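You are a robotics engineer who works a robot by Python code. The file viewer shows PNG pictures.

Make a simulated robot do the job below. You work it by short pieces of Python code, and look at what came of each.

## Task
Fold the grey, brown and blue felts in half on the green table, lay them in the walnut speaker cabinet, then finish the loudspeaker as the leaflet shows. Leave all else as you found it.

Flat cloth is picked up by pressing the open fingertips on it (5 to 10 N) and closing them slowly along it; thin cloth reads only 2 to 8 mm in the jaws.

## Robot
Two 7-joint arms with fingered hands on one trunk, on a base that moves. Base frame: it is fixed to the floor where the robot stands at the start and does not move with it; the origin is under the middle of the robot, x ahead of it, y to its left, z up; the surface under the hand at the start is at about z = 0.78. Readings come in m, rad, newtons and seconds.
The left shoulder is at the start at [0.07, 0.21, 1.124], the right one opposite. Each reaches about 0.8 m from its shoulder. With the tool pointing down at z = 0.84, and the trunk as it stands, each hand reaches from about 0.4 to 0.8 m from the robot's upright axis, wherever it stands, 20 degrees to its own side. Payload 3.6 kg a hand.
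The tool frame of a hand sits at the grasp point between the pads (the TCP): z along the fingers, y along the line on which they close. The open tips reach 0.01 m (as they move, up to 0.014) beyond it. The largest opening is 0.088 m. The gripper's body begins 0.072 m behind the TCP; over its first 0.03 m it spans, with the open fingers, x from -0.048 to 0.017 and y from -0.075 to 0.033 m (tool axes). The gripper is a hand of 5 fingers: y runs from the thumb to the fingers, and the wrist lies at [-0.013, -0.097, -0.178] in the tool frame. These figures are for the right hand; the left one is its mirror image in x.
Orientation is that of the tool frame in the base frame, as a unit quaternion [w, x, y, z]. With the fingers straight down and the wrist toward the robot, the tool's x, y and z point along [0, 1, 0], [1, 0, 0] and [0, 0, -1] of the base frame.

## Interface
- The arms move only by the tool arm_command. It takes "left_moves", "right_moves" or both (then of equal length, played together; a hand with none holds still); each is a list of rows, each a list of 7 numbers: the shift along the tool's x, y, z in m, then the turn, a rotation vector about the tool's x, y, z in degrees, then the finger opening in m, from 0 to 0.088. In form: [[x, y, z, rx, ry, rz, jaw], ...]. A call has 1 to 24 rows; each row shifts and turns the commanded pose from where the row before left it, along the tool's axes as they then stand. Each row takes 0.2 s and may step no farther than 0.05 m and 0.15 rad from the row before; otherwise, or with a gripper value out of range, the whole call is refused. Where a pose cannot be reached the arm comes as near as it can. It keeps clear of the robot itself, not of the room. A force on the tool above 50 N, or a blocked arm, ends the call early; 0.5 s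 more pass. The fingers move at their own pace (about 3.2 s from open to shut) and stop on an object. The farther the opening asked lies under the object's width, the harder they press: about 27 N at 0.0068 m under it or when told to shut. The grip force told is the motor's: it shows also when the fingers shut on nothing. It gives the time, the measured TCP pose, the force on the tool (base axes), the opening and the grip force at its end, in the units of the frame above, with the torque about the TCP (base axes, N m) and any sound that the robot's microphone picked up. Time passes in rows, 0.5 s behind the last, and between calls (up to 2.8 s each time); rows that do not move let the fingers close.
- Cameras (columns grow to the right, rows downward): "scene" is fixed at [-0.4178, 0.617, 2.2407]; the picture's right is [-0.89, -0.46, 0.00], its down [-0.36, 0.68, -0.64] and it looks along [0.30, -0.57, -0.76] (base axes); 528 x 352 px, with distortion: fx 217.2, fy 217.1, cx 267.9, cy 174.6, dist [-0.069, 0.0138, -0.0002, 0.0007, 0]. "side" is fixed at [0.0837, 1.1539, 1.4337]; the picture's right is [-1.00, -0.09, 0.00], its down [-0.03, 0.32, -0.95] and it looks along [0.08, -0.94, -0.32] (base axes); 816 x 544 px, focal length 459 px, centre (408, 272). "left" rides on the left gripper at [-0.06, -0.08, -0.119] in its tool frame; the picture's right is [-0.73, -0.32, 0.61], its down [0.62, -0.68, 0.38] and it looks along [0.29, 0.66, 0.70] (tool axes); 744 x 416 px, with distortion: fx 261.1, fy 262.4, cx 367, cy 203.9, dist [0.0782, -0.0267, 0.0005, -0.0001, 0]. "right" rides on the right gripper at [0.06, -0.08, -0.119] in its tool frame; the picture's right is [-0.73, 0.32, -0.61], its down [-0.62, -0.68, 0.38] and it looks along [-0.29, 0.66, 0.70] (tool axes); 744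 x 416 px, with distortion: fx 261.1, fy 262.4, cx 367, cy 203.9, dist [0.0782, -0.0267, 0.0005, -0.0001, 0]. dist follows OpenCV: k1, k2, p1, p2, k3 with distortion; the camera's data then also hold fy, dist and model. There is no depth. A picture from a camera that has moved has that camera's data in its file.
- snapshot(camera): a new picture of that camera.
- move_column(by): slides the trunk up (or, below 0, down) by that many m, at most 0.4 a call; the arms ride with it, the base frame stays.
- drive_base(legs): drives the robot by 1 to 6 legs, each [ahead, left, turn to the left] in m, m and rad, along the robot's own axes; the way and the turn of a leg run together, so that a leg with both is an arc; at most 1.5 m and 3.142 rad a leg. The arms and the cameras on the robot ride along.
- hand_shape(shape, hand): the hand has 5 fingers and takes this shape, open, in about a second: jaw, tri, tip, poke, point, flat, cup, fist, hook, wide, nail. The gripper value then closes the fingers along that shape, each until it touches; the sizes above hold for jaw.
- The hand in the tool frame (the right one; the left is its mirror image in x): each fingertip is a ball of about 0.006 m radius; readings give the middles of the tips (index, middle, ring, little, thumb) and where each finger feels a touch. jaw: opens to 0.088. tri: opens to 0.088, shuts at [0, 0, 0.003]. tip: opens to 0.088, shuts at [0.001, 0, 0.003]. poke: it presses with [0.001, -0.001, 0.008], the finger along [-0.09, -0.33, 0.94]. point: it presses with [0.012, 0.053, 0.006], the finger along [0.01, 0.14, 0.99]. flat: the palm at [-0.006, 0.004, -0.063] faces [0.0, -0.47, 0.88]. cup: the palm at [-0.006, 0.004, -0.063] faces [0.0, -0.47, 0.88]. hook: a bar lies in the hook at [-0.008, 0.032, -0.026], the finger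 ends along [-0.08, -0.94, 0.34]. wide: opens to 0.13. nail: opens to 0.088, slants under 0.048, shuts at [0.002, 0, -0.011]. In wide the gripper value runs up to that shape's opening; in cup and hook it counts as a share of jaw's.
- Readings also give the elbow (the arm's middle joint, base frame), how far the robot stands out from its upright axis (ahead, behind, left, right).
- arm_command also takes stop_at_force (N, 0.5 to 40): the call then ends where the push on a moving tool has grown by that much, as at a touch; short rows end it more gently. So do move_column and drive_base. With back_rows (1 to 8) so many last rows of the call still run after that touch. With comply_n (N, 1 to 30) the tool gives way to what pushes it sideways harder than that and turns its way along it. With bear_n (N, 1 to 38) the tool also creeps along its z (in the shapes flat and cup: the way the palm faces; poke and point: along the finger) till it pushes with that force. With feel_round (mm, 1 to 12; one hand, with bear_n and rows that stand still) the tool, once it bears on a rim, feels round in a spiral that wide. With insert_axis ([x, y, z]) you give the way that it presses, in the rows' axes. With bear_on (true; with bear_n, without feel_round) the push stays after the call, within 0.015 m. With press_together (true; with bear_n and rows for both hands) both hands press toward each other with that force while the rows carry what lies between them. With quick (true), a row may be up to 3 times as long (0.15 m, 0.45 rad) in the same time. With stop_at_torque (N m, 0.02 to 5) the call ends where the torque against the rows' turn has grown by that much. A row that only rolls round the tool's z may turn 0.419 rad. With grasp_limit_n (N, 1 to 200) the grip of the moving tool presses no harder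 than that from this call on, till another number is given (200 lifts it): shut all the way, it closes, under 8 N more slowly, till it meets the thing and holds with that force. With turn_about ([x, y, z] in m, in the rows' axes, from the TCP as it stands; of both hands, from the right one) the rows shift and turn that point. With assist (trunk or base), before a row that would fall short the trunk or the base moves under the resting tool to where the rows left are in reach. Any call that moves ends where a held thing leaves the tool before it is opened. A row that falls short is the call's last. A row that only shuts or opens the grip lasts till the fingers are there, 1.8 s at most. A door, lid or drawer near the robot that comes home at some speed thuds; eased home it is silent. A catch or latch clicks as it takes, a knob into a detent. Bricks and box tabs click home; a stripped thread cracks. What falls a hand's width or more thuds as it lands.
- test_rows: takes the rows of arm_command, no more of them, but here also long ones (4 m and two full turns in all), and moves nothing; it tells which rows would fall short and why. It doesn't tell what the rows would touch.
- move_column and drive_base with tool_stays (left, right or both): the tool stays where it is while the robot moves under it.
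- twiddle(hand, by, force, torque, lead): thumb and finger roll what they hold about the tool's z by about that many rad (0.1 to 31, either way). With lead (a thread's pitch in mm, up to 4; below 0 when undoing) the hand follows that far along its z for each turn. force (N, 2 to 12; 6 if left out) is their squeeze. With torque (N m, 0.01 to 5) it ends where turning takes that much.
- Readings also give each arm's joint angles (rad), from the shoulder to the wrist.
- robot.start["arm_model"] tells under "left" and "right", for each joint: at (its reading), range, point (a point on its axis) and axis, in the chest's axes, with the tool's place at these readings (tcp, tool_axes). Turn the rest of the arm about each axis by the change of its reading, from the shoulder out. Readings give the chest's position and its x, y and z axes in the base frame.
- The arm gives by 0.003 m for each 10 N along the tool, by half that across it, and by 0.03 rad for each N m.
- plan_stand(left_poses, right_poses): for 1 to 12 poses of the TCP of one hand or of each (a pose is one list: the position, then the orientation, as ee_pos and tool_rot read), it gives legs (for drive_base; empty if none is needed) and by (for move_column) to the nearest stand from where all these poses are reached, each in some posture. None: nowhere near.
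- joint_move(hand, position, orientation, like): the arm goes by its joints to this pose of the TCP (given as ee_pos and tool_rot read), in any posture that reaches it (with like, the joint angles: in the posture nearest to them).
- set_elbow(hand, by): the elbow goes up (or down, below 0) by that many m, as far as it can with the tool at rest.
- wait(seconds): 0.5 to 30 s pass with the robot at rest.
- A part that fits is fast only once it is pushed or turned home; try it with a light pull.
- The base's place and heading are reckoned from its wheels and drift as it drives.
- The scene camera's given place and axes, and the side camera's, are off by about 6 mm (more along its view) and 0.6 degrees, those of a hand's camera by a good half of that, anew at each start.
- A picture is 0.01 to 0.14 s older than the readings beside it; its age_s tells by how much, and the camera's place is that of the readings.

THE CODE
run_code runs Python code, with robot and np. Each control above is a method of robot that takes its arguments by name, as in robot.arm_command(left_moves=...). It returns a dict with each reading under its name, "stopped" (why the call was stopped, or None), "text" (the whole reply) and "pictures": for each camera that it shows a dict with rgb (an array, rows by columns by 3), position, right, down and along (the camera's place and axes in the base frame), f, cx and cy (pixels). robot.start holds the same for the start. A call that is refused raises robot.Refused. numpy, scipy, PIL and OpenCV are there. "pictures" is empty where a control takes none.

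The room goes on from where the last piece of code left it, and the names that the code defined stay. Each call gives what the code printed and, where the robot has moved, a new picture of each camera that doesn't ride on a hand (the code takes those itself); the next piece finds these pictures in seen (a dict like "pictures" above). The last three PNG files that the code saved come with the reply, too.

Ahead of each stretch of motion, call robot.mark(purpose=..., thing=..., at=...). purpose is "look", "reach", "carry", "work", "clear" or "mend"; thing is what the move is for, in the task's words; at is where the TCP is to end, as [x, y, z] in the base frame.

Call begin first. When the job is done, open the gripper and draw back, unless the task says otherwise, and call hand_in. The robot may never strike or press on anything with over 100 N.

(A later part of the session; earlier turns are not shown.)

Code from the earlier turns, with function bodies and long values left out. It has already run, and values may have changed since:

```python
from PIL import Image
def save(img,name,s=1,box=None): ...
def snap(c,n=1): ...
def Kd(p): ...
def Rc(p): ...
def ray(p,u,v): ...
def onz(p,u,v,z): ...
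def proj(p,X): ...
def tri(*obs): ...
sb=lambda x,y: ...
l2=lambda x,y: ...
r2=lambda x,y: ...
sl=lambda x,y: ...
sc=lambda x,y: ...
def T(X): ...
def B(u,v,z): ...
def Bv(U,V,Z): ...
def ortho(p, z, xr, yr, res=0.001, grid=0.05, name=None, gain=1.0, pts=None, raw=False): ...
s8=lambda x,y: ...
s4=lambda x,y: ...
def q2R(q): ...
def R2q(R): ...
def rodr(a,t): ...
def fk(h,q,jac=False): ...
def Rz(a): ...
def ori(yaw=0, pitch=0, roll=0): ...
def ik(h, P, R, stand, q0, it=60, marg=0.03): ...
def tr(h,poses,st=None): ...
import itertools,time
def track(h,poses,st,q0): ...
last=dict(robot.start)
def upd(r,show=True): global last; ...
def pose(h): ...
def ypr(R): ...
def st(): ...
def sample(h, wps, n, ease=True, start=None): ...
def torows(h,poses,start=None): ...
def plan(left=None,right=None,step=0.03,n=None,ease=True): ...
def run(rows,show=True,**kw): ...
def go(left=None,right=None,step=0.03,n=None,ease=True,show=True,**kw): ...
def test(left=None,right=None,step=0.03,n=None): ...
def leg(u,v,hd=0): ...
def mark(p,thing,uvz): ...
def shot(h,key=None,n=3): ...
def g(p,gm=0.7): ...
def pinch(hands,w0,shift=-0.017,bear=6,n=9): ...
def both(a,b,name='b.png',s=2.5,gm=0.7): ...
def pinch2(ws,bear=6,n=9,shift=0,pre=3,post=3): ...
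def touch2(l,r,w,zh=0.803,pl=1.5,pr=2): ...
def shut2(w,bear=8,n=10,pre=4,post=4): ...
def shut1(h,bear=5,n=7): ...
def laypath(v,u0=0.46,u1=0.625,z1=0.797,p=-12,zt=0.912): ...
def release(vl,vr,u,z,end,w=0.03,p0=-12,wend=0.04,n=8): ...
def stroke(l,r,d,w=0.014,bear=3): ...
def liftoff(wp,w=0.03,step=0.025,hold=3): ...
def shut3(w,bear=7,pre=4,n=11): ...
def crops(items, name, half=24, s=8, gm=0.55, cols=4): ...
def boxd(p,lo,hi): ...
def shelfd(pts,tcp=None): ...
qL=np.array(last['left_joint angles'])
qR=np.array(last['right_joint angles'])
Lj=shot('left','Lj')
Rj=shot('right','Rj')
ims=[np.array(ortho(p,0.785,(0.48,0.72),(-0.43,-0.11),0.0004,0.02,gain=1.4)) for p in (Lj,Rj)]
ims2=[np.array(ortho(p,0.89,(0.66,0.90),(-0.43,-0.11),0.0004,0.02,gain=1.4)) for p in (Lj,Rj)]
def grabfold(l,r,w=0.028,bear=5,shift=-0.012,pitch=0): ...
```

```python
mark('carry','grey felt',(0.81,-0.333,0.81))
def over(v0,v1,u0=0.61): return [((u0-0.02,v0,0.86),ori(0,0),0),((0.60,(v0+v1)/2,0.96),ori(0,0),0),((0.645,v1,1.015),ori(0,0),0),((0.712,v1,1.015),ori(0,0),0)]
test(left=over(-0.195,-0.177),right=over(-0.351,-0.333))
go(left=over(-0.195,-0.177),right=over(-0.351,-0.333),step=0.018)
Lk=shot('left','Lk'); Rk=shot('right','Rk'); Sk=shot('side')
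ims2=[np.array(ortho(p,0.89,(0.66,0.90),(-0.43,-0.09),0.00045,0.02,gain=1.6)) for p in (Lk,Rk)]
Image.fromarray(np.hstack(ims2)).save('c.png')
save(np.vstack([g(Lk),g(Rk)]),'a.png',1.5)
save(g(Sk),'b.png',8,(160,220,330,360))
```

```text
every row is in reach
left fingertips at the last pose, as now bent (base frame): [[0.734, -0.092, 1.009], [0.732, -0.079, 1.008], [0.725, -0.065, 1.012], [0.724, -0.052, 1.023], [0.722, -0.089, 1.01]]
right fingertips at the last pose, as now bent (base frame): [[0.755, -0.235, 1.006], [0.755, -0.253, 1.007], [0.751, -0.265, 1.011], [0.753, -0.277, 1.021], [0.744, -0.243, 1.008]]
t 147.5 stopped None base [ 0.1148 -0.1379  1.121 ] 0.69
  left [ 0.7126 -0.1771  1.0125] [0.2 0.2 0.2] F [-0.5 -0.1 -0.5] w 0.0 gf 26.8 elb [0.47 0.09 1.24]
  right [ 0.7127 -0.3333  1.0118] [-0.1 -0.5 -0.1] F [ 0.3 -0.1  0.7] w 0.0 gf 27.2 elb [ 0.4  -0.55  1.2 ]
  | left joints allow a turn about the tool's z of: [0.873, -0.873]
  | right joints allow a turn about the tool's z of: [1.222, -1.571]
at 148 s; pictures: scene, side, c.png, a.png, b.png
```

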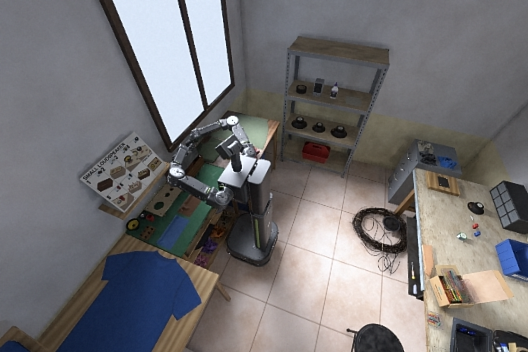

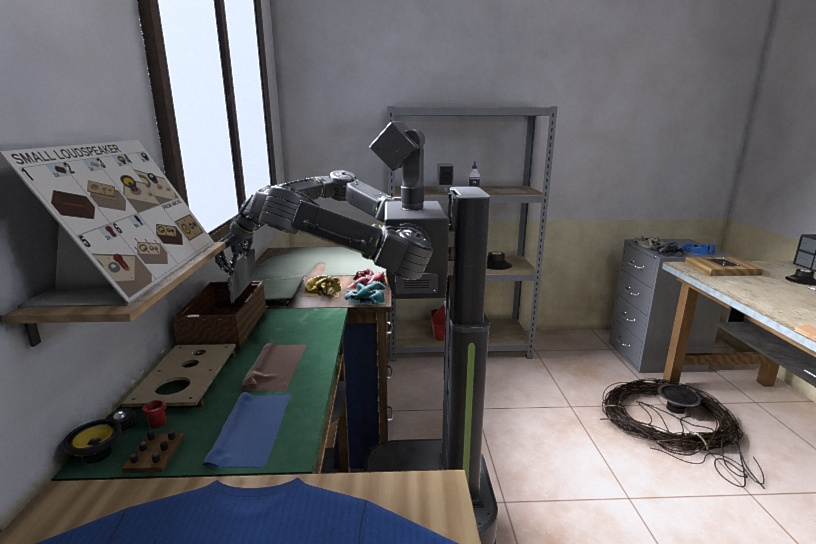

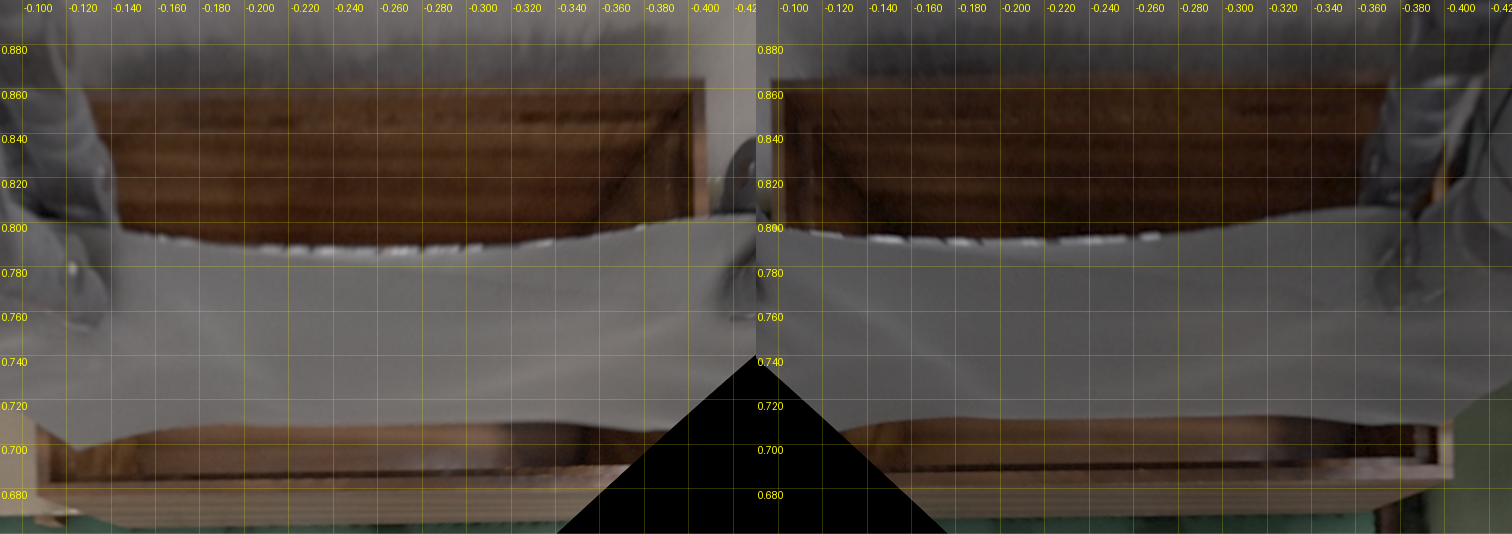

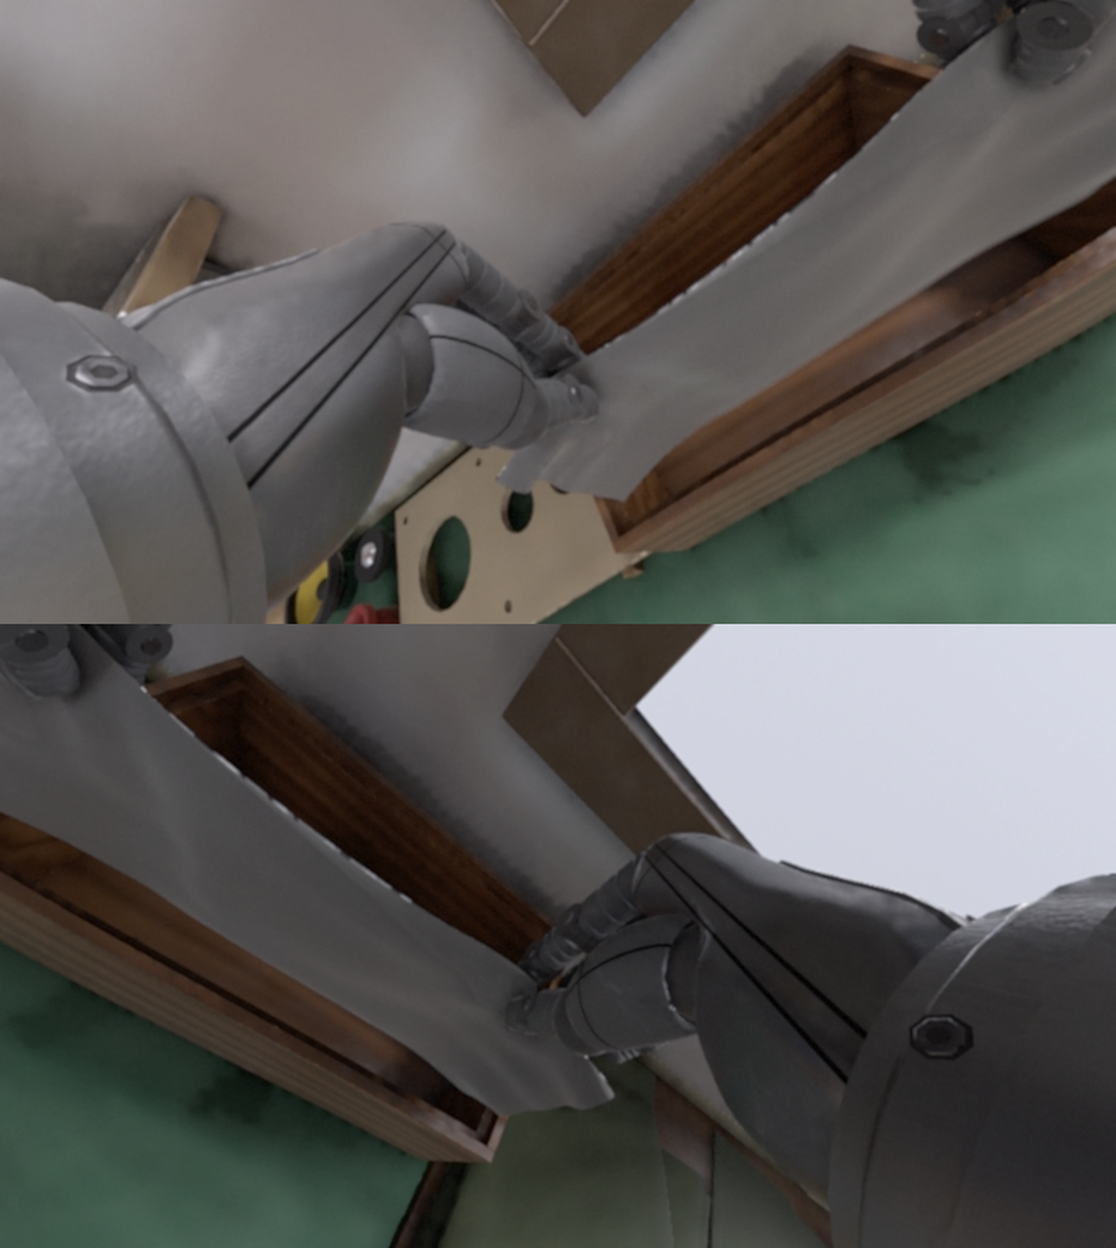

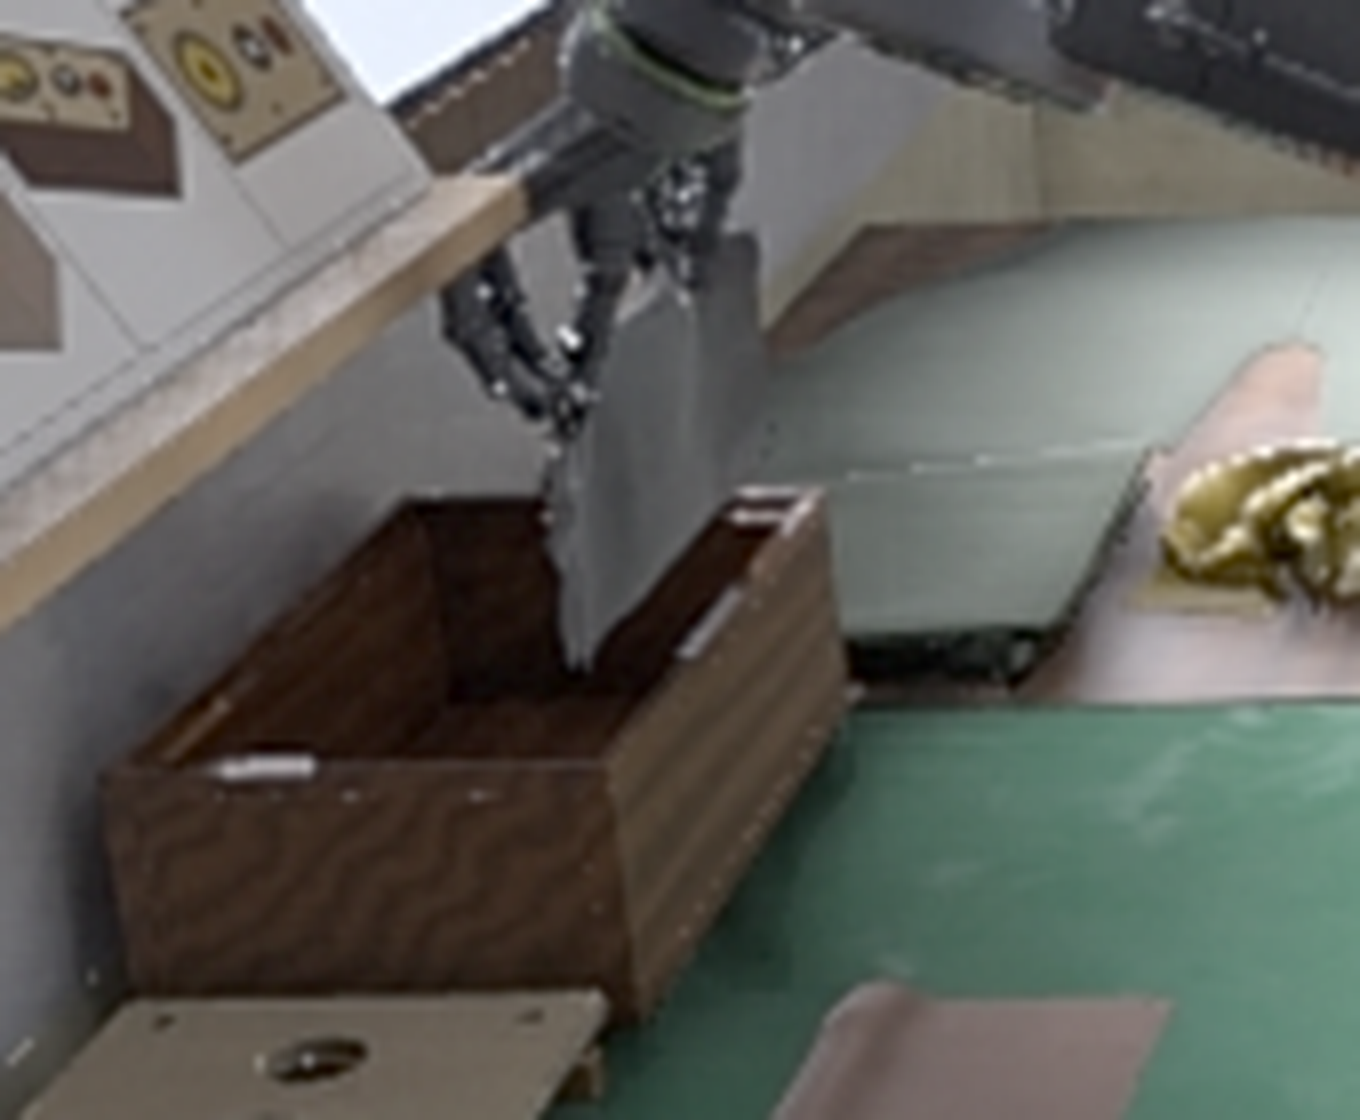

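```python
def inpath(v,dz=0): return [((0.708,v,0.93+dz),ori(0,0),0),((0.722,v,0.885+dz),ori(0,0),0),((0.76,v,0.842+dz),ori(0,1),0),((0.795,v,0.818+dz),ori(0,3),0),((0.81,v,0.811+dz),ori(0,4),0)]
test(left=inpath(-0.176),right=inpath(-0.332))
go(left=inpath(-0.176),right=inpath(-0.332),step=0.012)
Lb=shot('left'); Rb=shot('right'); Sk=shot('side')
save(np.vstack([g(Lb,.55),g(Rb,.55)]),'a.png',1.5)
save(g(Sk),'b.png',8,(160,220,330,360))
```

```text
every row is in reach
left fingertips at the last pose, as now bent (base frame): [[0.831, -0.08, 0.807], [0.829, -0.067, 0.806], [0.822, -0.053, 0.81], [0.82, -0.04, 0.821], [0.819, -0.077, 0.808]]
right fingertips at the last pose, as now bent (base frame): [[0.852, -0.221, 0.806], [0.852, -0.239, 0.807], [0.847, -0.251, 0.81], [0.849, -0.262, 0.82], [0.84, -0.227, 0.807]]
t 153.1 stopped None base [ 0.1148 -0.1379  1.1202] 0.69
  left [ 0.8101 -0.177   0.8107] [-0.4  3.7 -0.2] F [-0.7 -0.  -0.1] w 0.0 gf 26.9 elb [0.48 0.01 1.07]
  right [ 0.8106 -0.3311  0.8107] [0.4 3.8 0.2] F [-0.7  0.8  0.9] w 0.0 gf 26.5 elb [ 0.46 -0.48  1.1 ]
  | left joints allow a turn about the tool's z of: [0.524, -0.175]
  | right joints allow a turn about the tool's z of: [1.222, -0.175]
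at 153 s; pictures: scene, side, a.png, b.png
```

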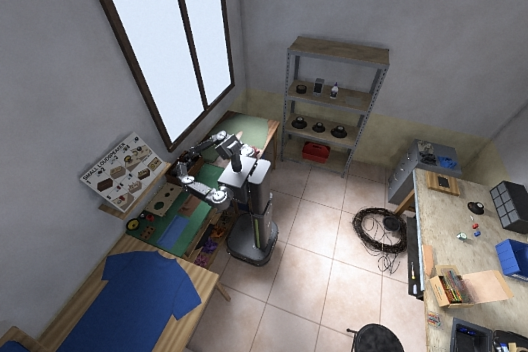

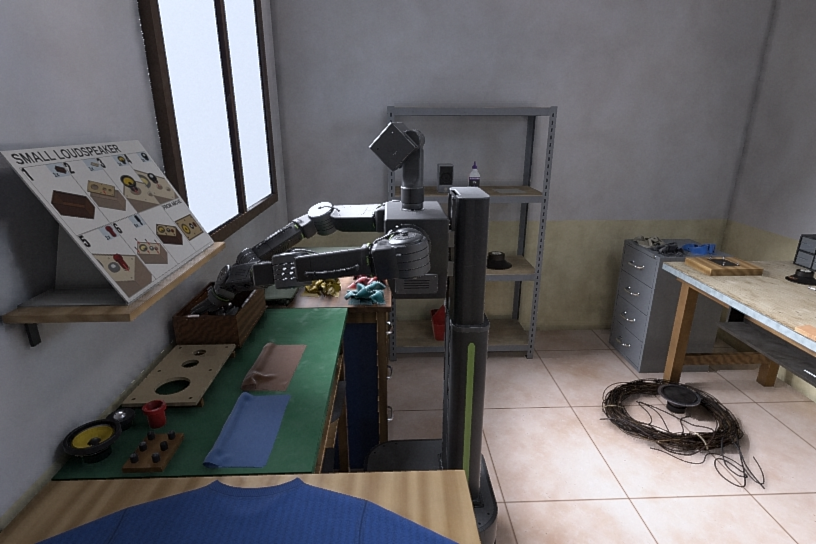

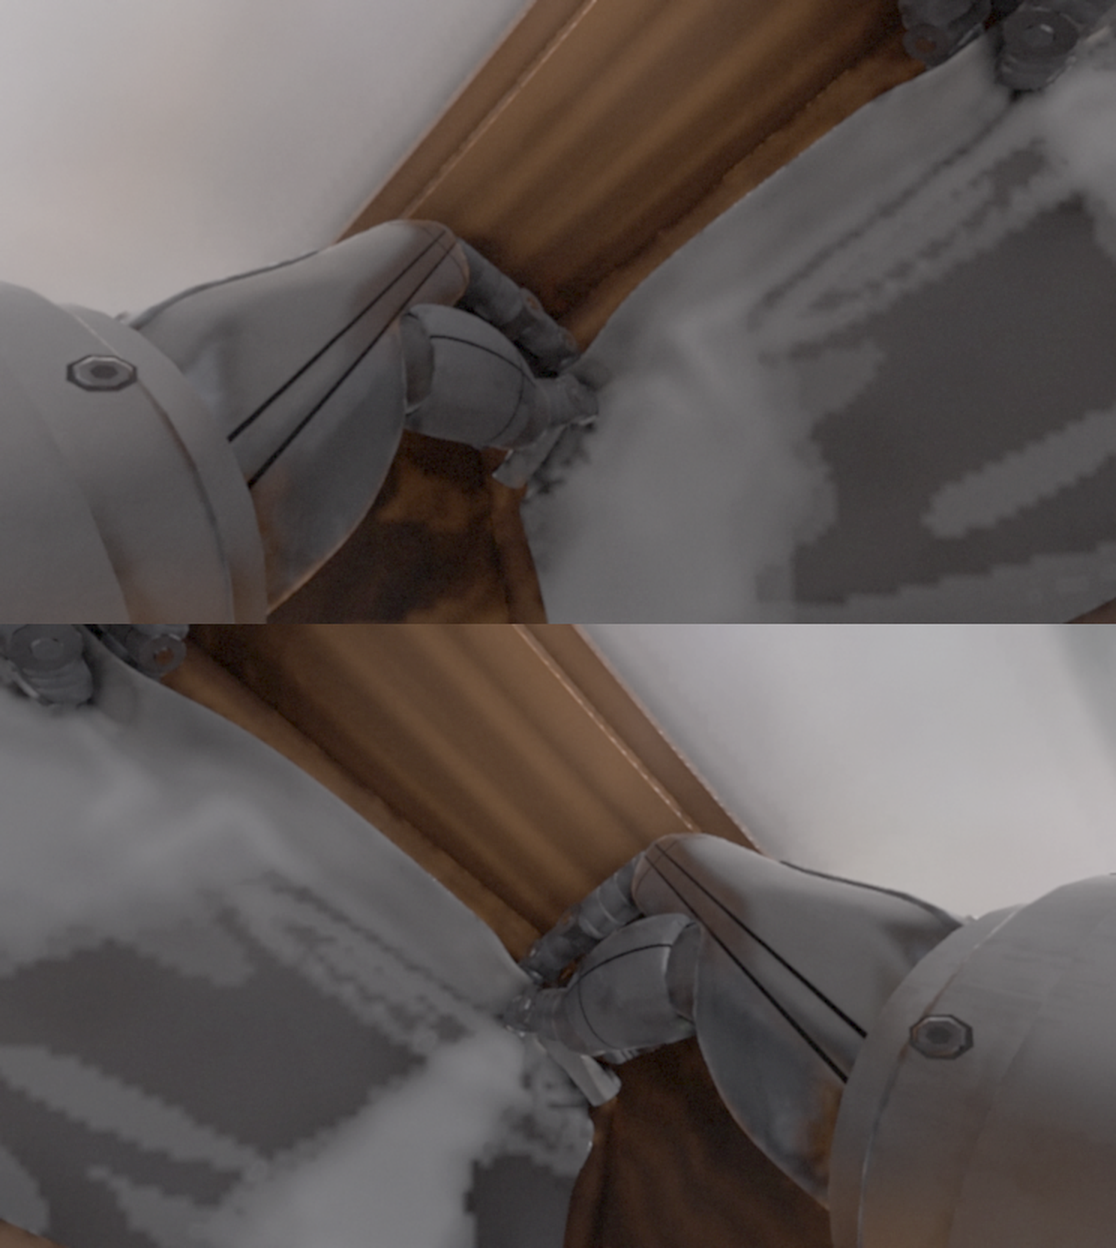

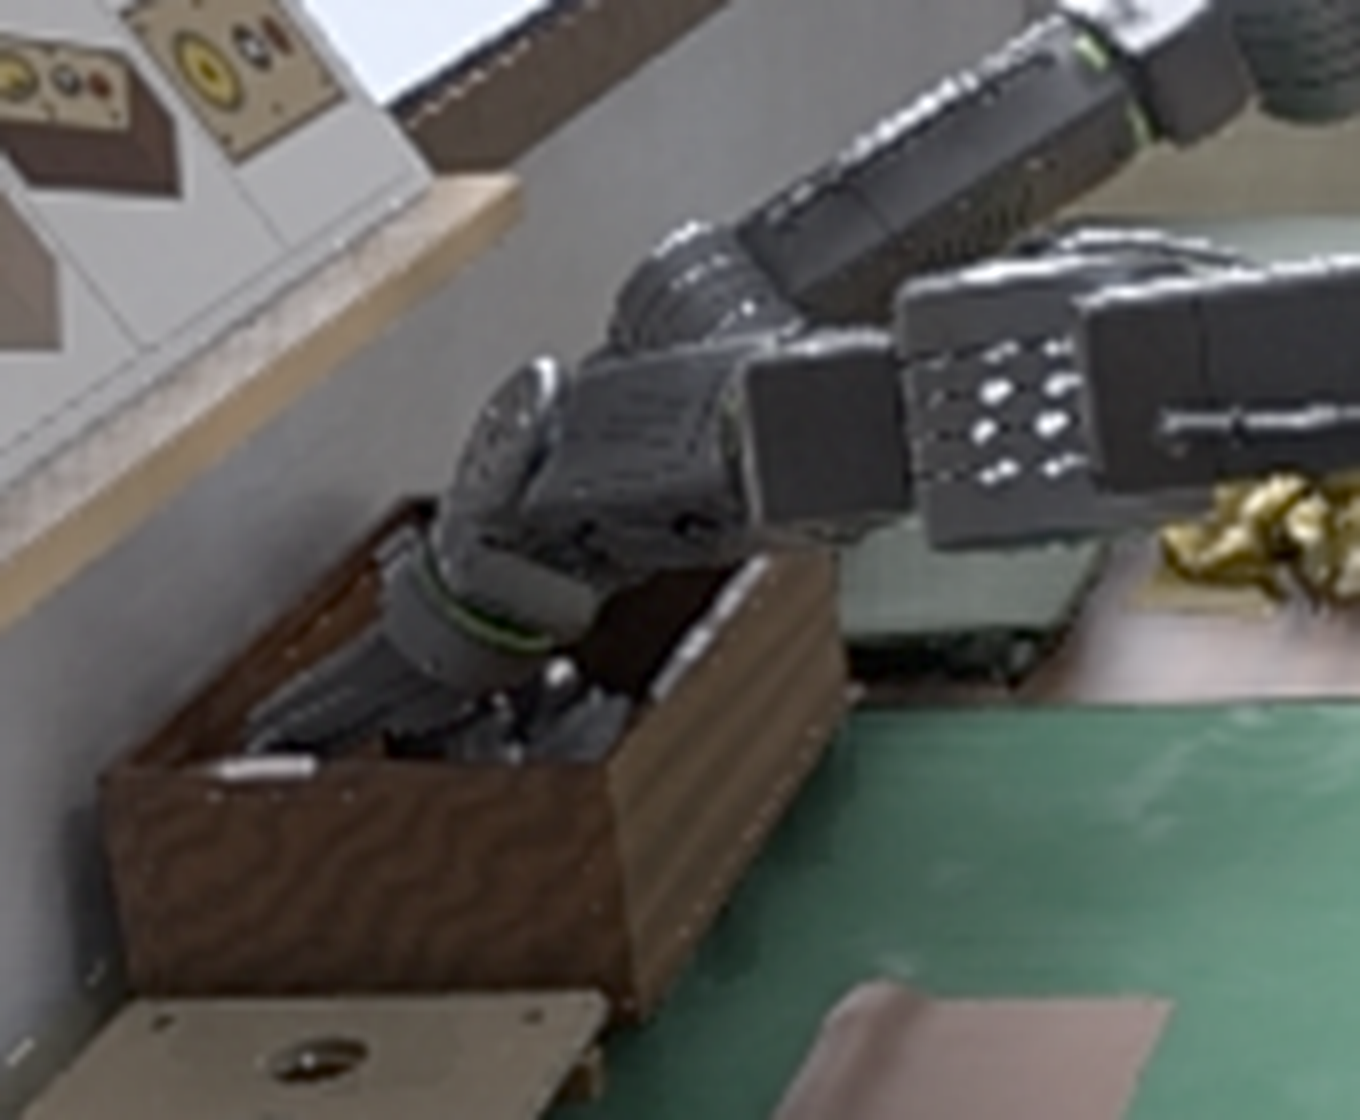

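```python
mark('clear','grey felt',(0.71,-0.332,0.95))
def outpath(v): return [((0.80,v,0.845),ori(0,3),0.024),((0.765,v,0.915),ori(0,0),0.028),((0.71,v,0.955),ori(0,0),0.028)]
liftoff(dict(left=outpath(-0.177),right=outpath(-0.331)),w=0.022,hold=4,step=0.02)
Ll=shot('left','Ll'); Rl=shot('right','Rl')
save(np.vstack([g(Ll,.55),g(Rl,.55)]),'a.png',1.5)
ims2=[np.array(ortho(p,0.795,(0.66,0.90),(-0.43,-0.09),0.00045,0.02,gain=1.8)) for p in (Ll,Rl)]
Image.fromarray(np.hstack(ims2)).save('c.png')
```

```text
t 156.4 stopped None base [ 0.1148 -0.1379  1.1205] 0.69
  left [ 0.7092 -0.1774  0.9548] [ 0.3  0.1 -0.1] F [-0.3  0.3  0.1] w 0.027 gf 0.1 elb [0.49 0.1  1.17]
  right [ 0.7092 -0.3309  0.9541] [-0.1  0.2 -0. ] F [ 0.1 -0.   0.7] w 0.0283 gf 0.1 elb [ 0.41 -0.55  1.19]
  | left joints allow a turn about the tool's z of: [0.873, -0.698]
  | right joints allow a turn about the tool's z of: [0.698, -1.745]
at 156 s; pictures: scene, side, a.png, c.png
```

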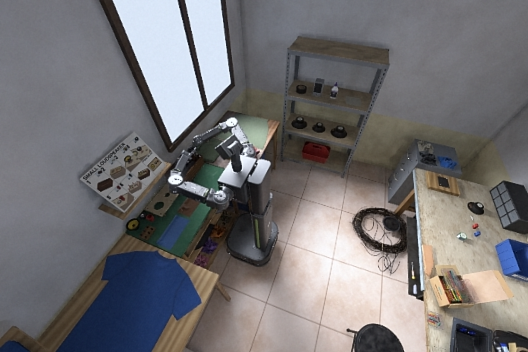

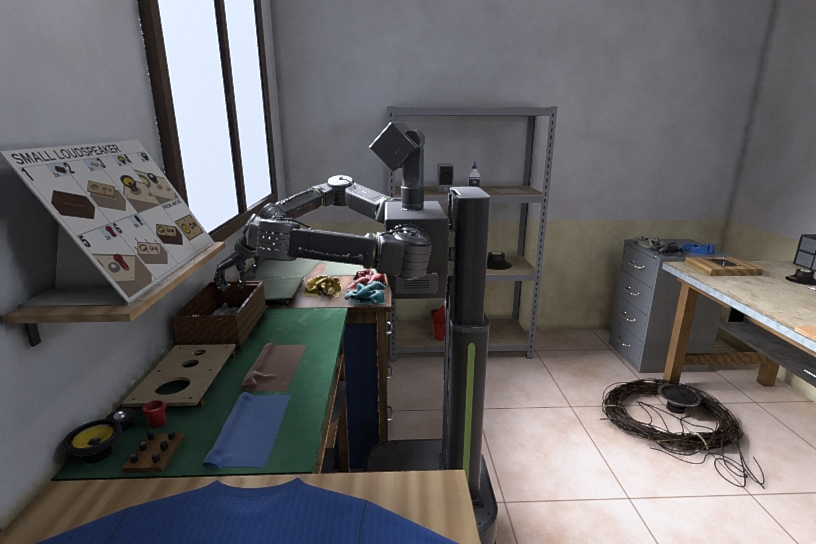

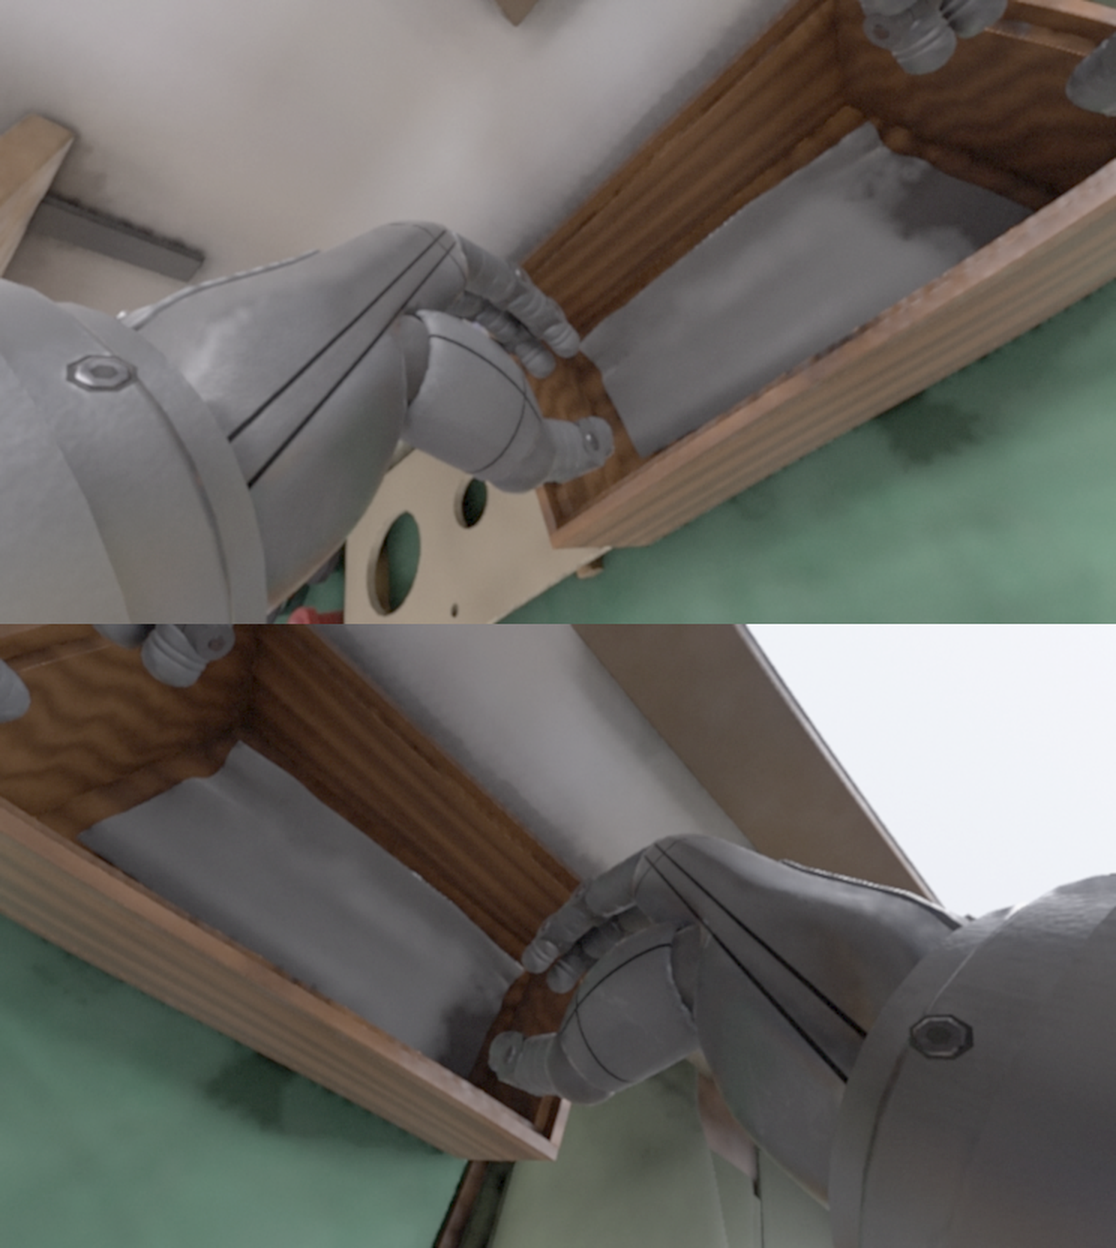

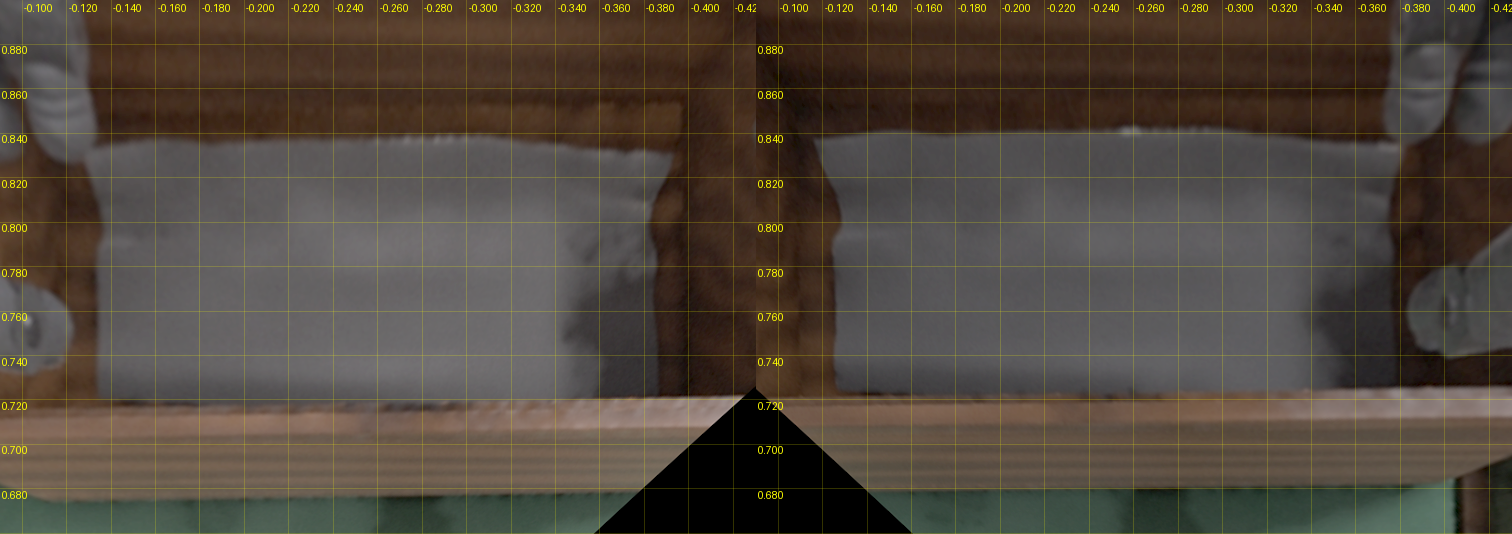

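```python
mark('reach','brown felt',(0.612,-0.076,0.79))
pl=[((0.62,-0.14,0.945),ori(0,0),0.028),((0.585,-0.02,0.90),ori(0,0),0.028),((0.60,0.08,0.85),ori(0,0),0.028)]
pr=[((0.62,-0.296,0.945),ori(0,0),0.028),((0.585,-0.176,0.90),ori(0,0),0.028),((0.60,-0.076,0.85),ori(0,0),0.028)]
r=test(left=pl,right=pr)
if 'every row is in reach' in r['text']:
    go(left=pl,right=pr,step=0.025)
    Lm=shot('left','Lm'); Rm=shot('right','Rm')
    ims=[np.array(ortho(p,0.787,(0.48,0.68),(-0.16,0.16),0.0004,0.02,gain=1.4)) for p in (Lm,Rm)]
    Image.fromarray(np.hstack(ims)).save('c.png')
    save(np.vstack([g(Lm),g(Rm)]),'a.png',1.5)
```

```text
every row is in reach
left fingertips at the last pose, as now bent (base frame): [[0.605, 0.151, 0.848], [0.604, 0.165, 0.848], [0.603, 0.179, 0.851], [0.603, 0.191, 0.861], [0.566, 0.151, 0.847]]
right fingertips at the last pose, as now bent (base frame): [[0.624, 0.007, 0.847], [0.626, -0.007, 0.847], [0.628, -0.022, 0.85], [0.631, -0.034, 0.86], [0.585, -0.003, 0.848]]
t 160.6 stopped None base [ 0.1148 -0.1379  1.1208] 0.69
  left [0.6    0.0803 0.85  ] [ 0.3  0.2 -0.2] F [-0.2  0.  -0.2] w 0.027 gf 0.0 elb [0.36 0.32 1.14]
  right [ 0.5998 -0.0758  0.8497] [-0.1 -0.  -0.2] F [-0.3 -0.1  0.4] w 0.0283 gf 0.1 elb [ 0.49 -0.34  1.17]
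  | left joints allow a turn about the tool's z of: [0.698, -1.92]
  | right joints allow a turn about the tool's z of: [1.047, -1.047]
at 161 s; pictures: scene, side, c.png, a.png
```

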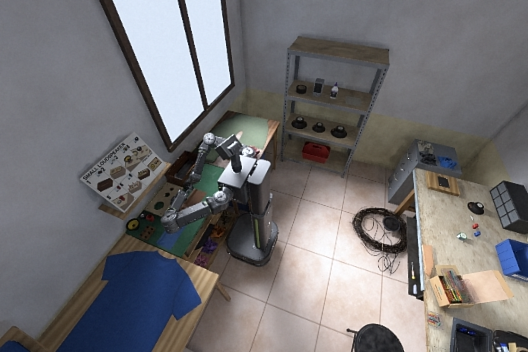

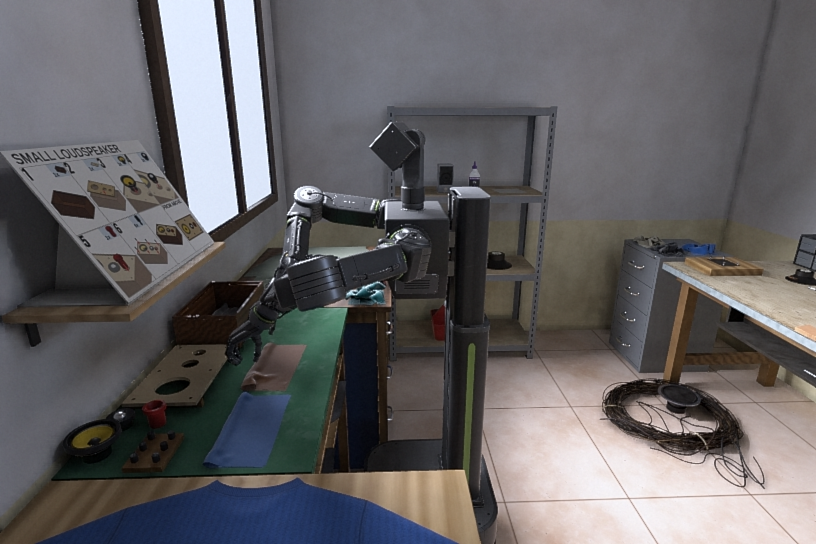

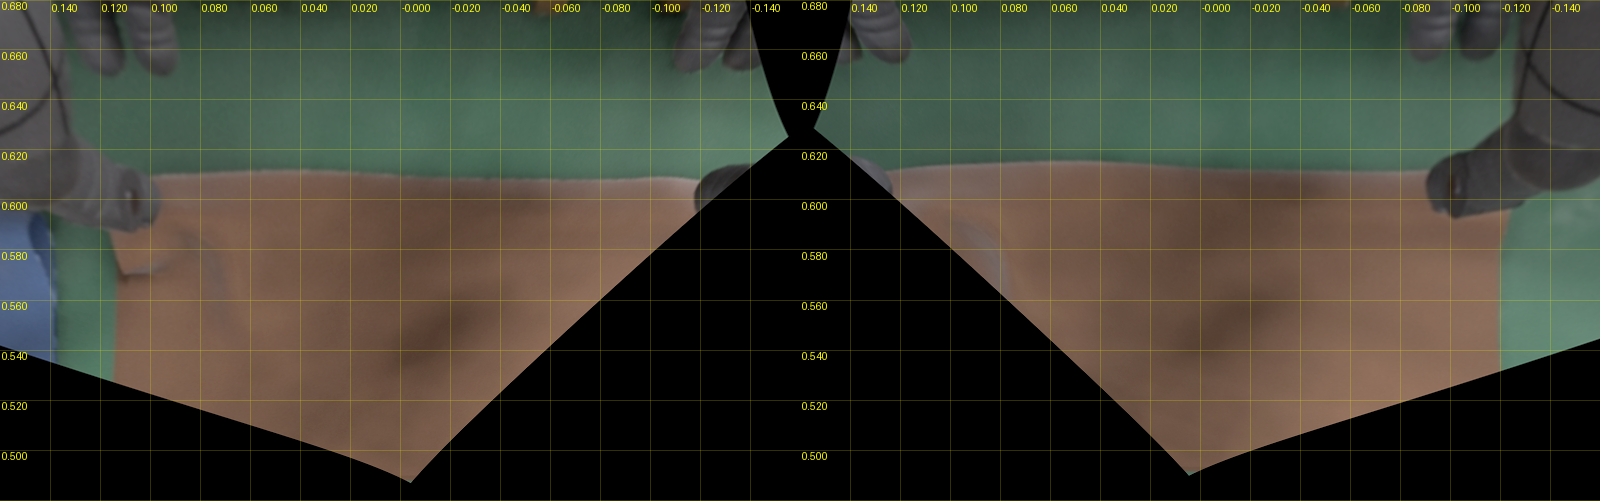

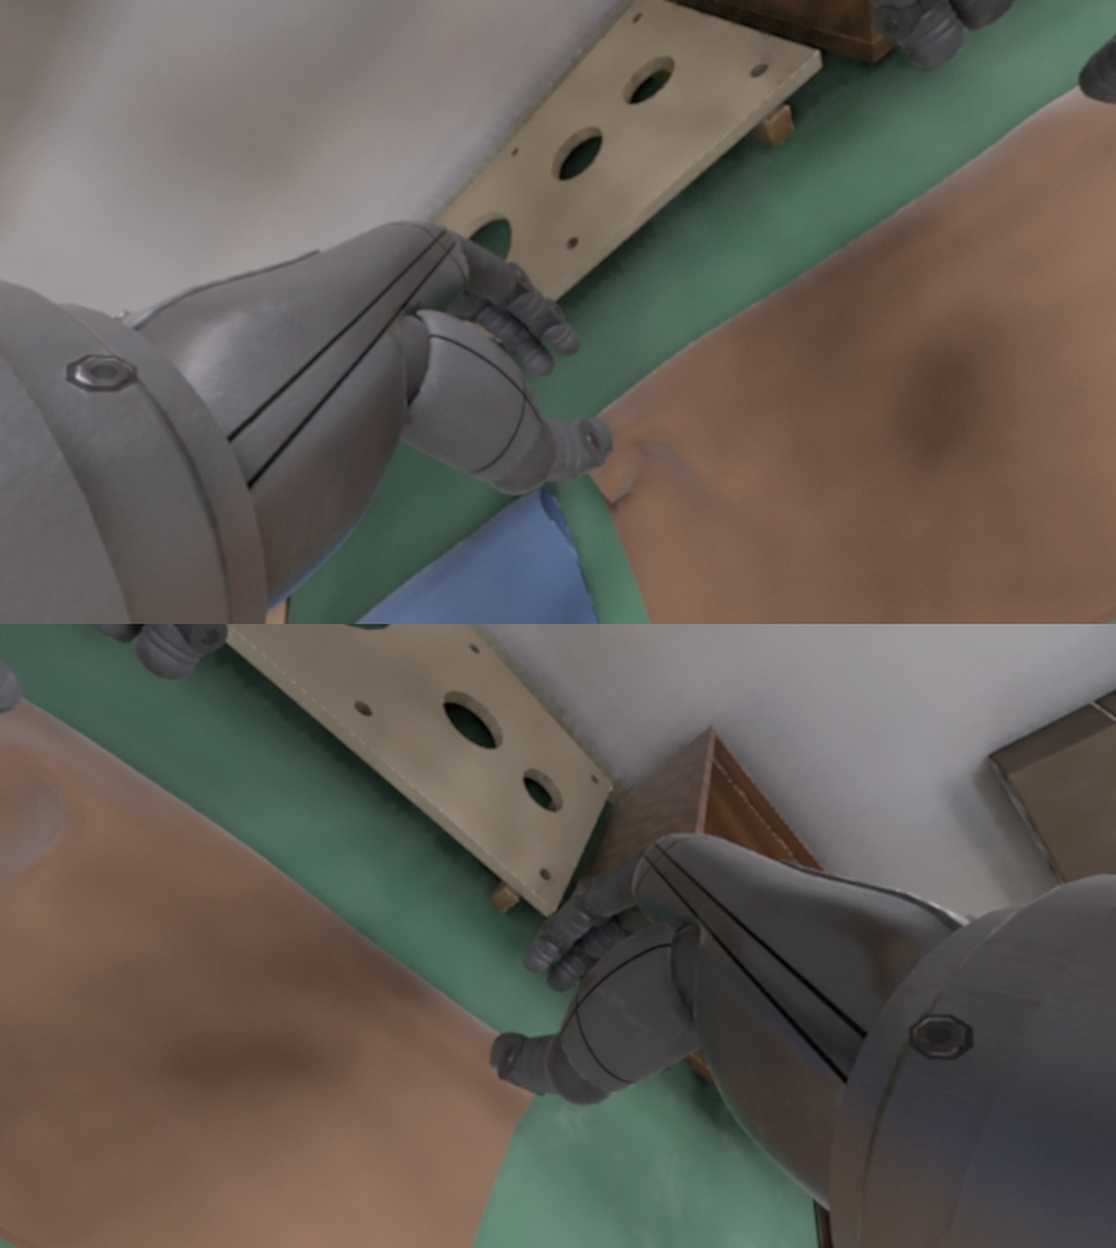

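```python
grabfold((0.608,0.076),(0.606,-0.080))
def over2(v0,v1,u0=0.595): return [((u0-0.02,v0,0.86),ori(0,0),0),((0.57,v0*0.6+v1*0.4,0.945),ori(0,0),0),((0.60,v0*0.1+v1*0.9,1.0),ori(0,0),0),((0.655,v1,1.015),ori(0,0),0),((0.712,v1,1.015),ori(0,0),0)]
test(left=over2(0.076,-0.176),right=over2(-0.08,-0.332))
```

```text
t 166.7 stopped None base [ 0.1147 -0.1378  1.1197] 0.69
  left [0.5967 0.0757 0.7928] [-0.1  0.2 -0. ] F [ 1.  -0.7  4.6] w 0.0 gf 26.7 elb [0.38 0.31 1.11]
  right [ 0.5945 -0.0795  0.7921] [ 0.4 -0.1  0.3] F [-0.7  1.5  5.2] w 0.0 gf 27.0 elb [ 0.49 -0.35  1.12]
  | left_mean force: [1.12, -0.21, 5.61]
  | right_mean force: [-0.18, 0.97, 5.36]
  | left joints allow a turn about the tool's z of: [0.698, -2.269]
  | right joints allow a turn about the tool's z of: [1.222, -1.222]
[[-0.0045, 0.0056, 0.0035], [0.0083, 0.0033, 0.0042], [0.0235, -0.0012, 0.0011], [0.0357, 0.0016, -0.0108], [-0.0005, -0.0049, 0.0023]] [[0.0058, 0.0042, 0.0043], [-0.0101, 0.0018, 0.0039], [-0.0221, -0.0016, -0.0003], [-0.0366, 0.0001, -0.0093], [-0.0015, -0.0061, 0.0043]]
every row is in reach
left fingertips at the last pose, as now bent (base frame): [[0.735, -0.091, 1.007], [0.731, -0.078, 1.007], [0.725, -0.064, 1.01], [0.725, -0.051, 1.022], [0.723, -0.088, 1.008]]
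right fingertips at the last pose, as now bent (base frame): [[0.749, -0.236, 1.01], [0.749, -0.252, 1.01], [0.748, -0.265, 1.014], [0.75, -0.278, 1.024], [0.74, -0.244, 1.01]]
at 167 s; pictures: scene, side, a.png, b.png
```

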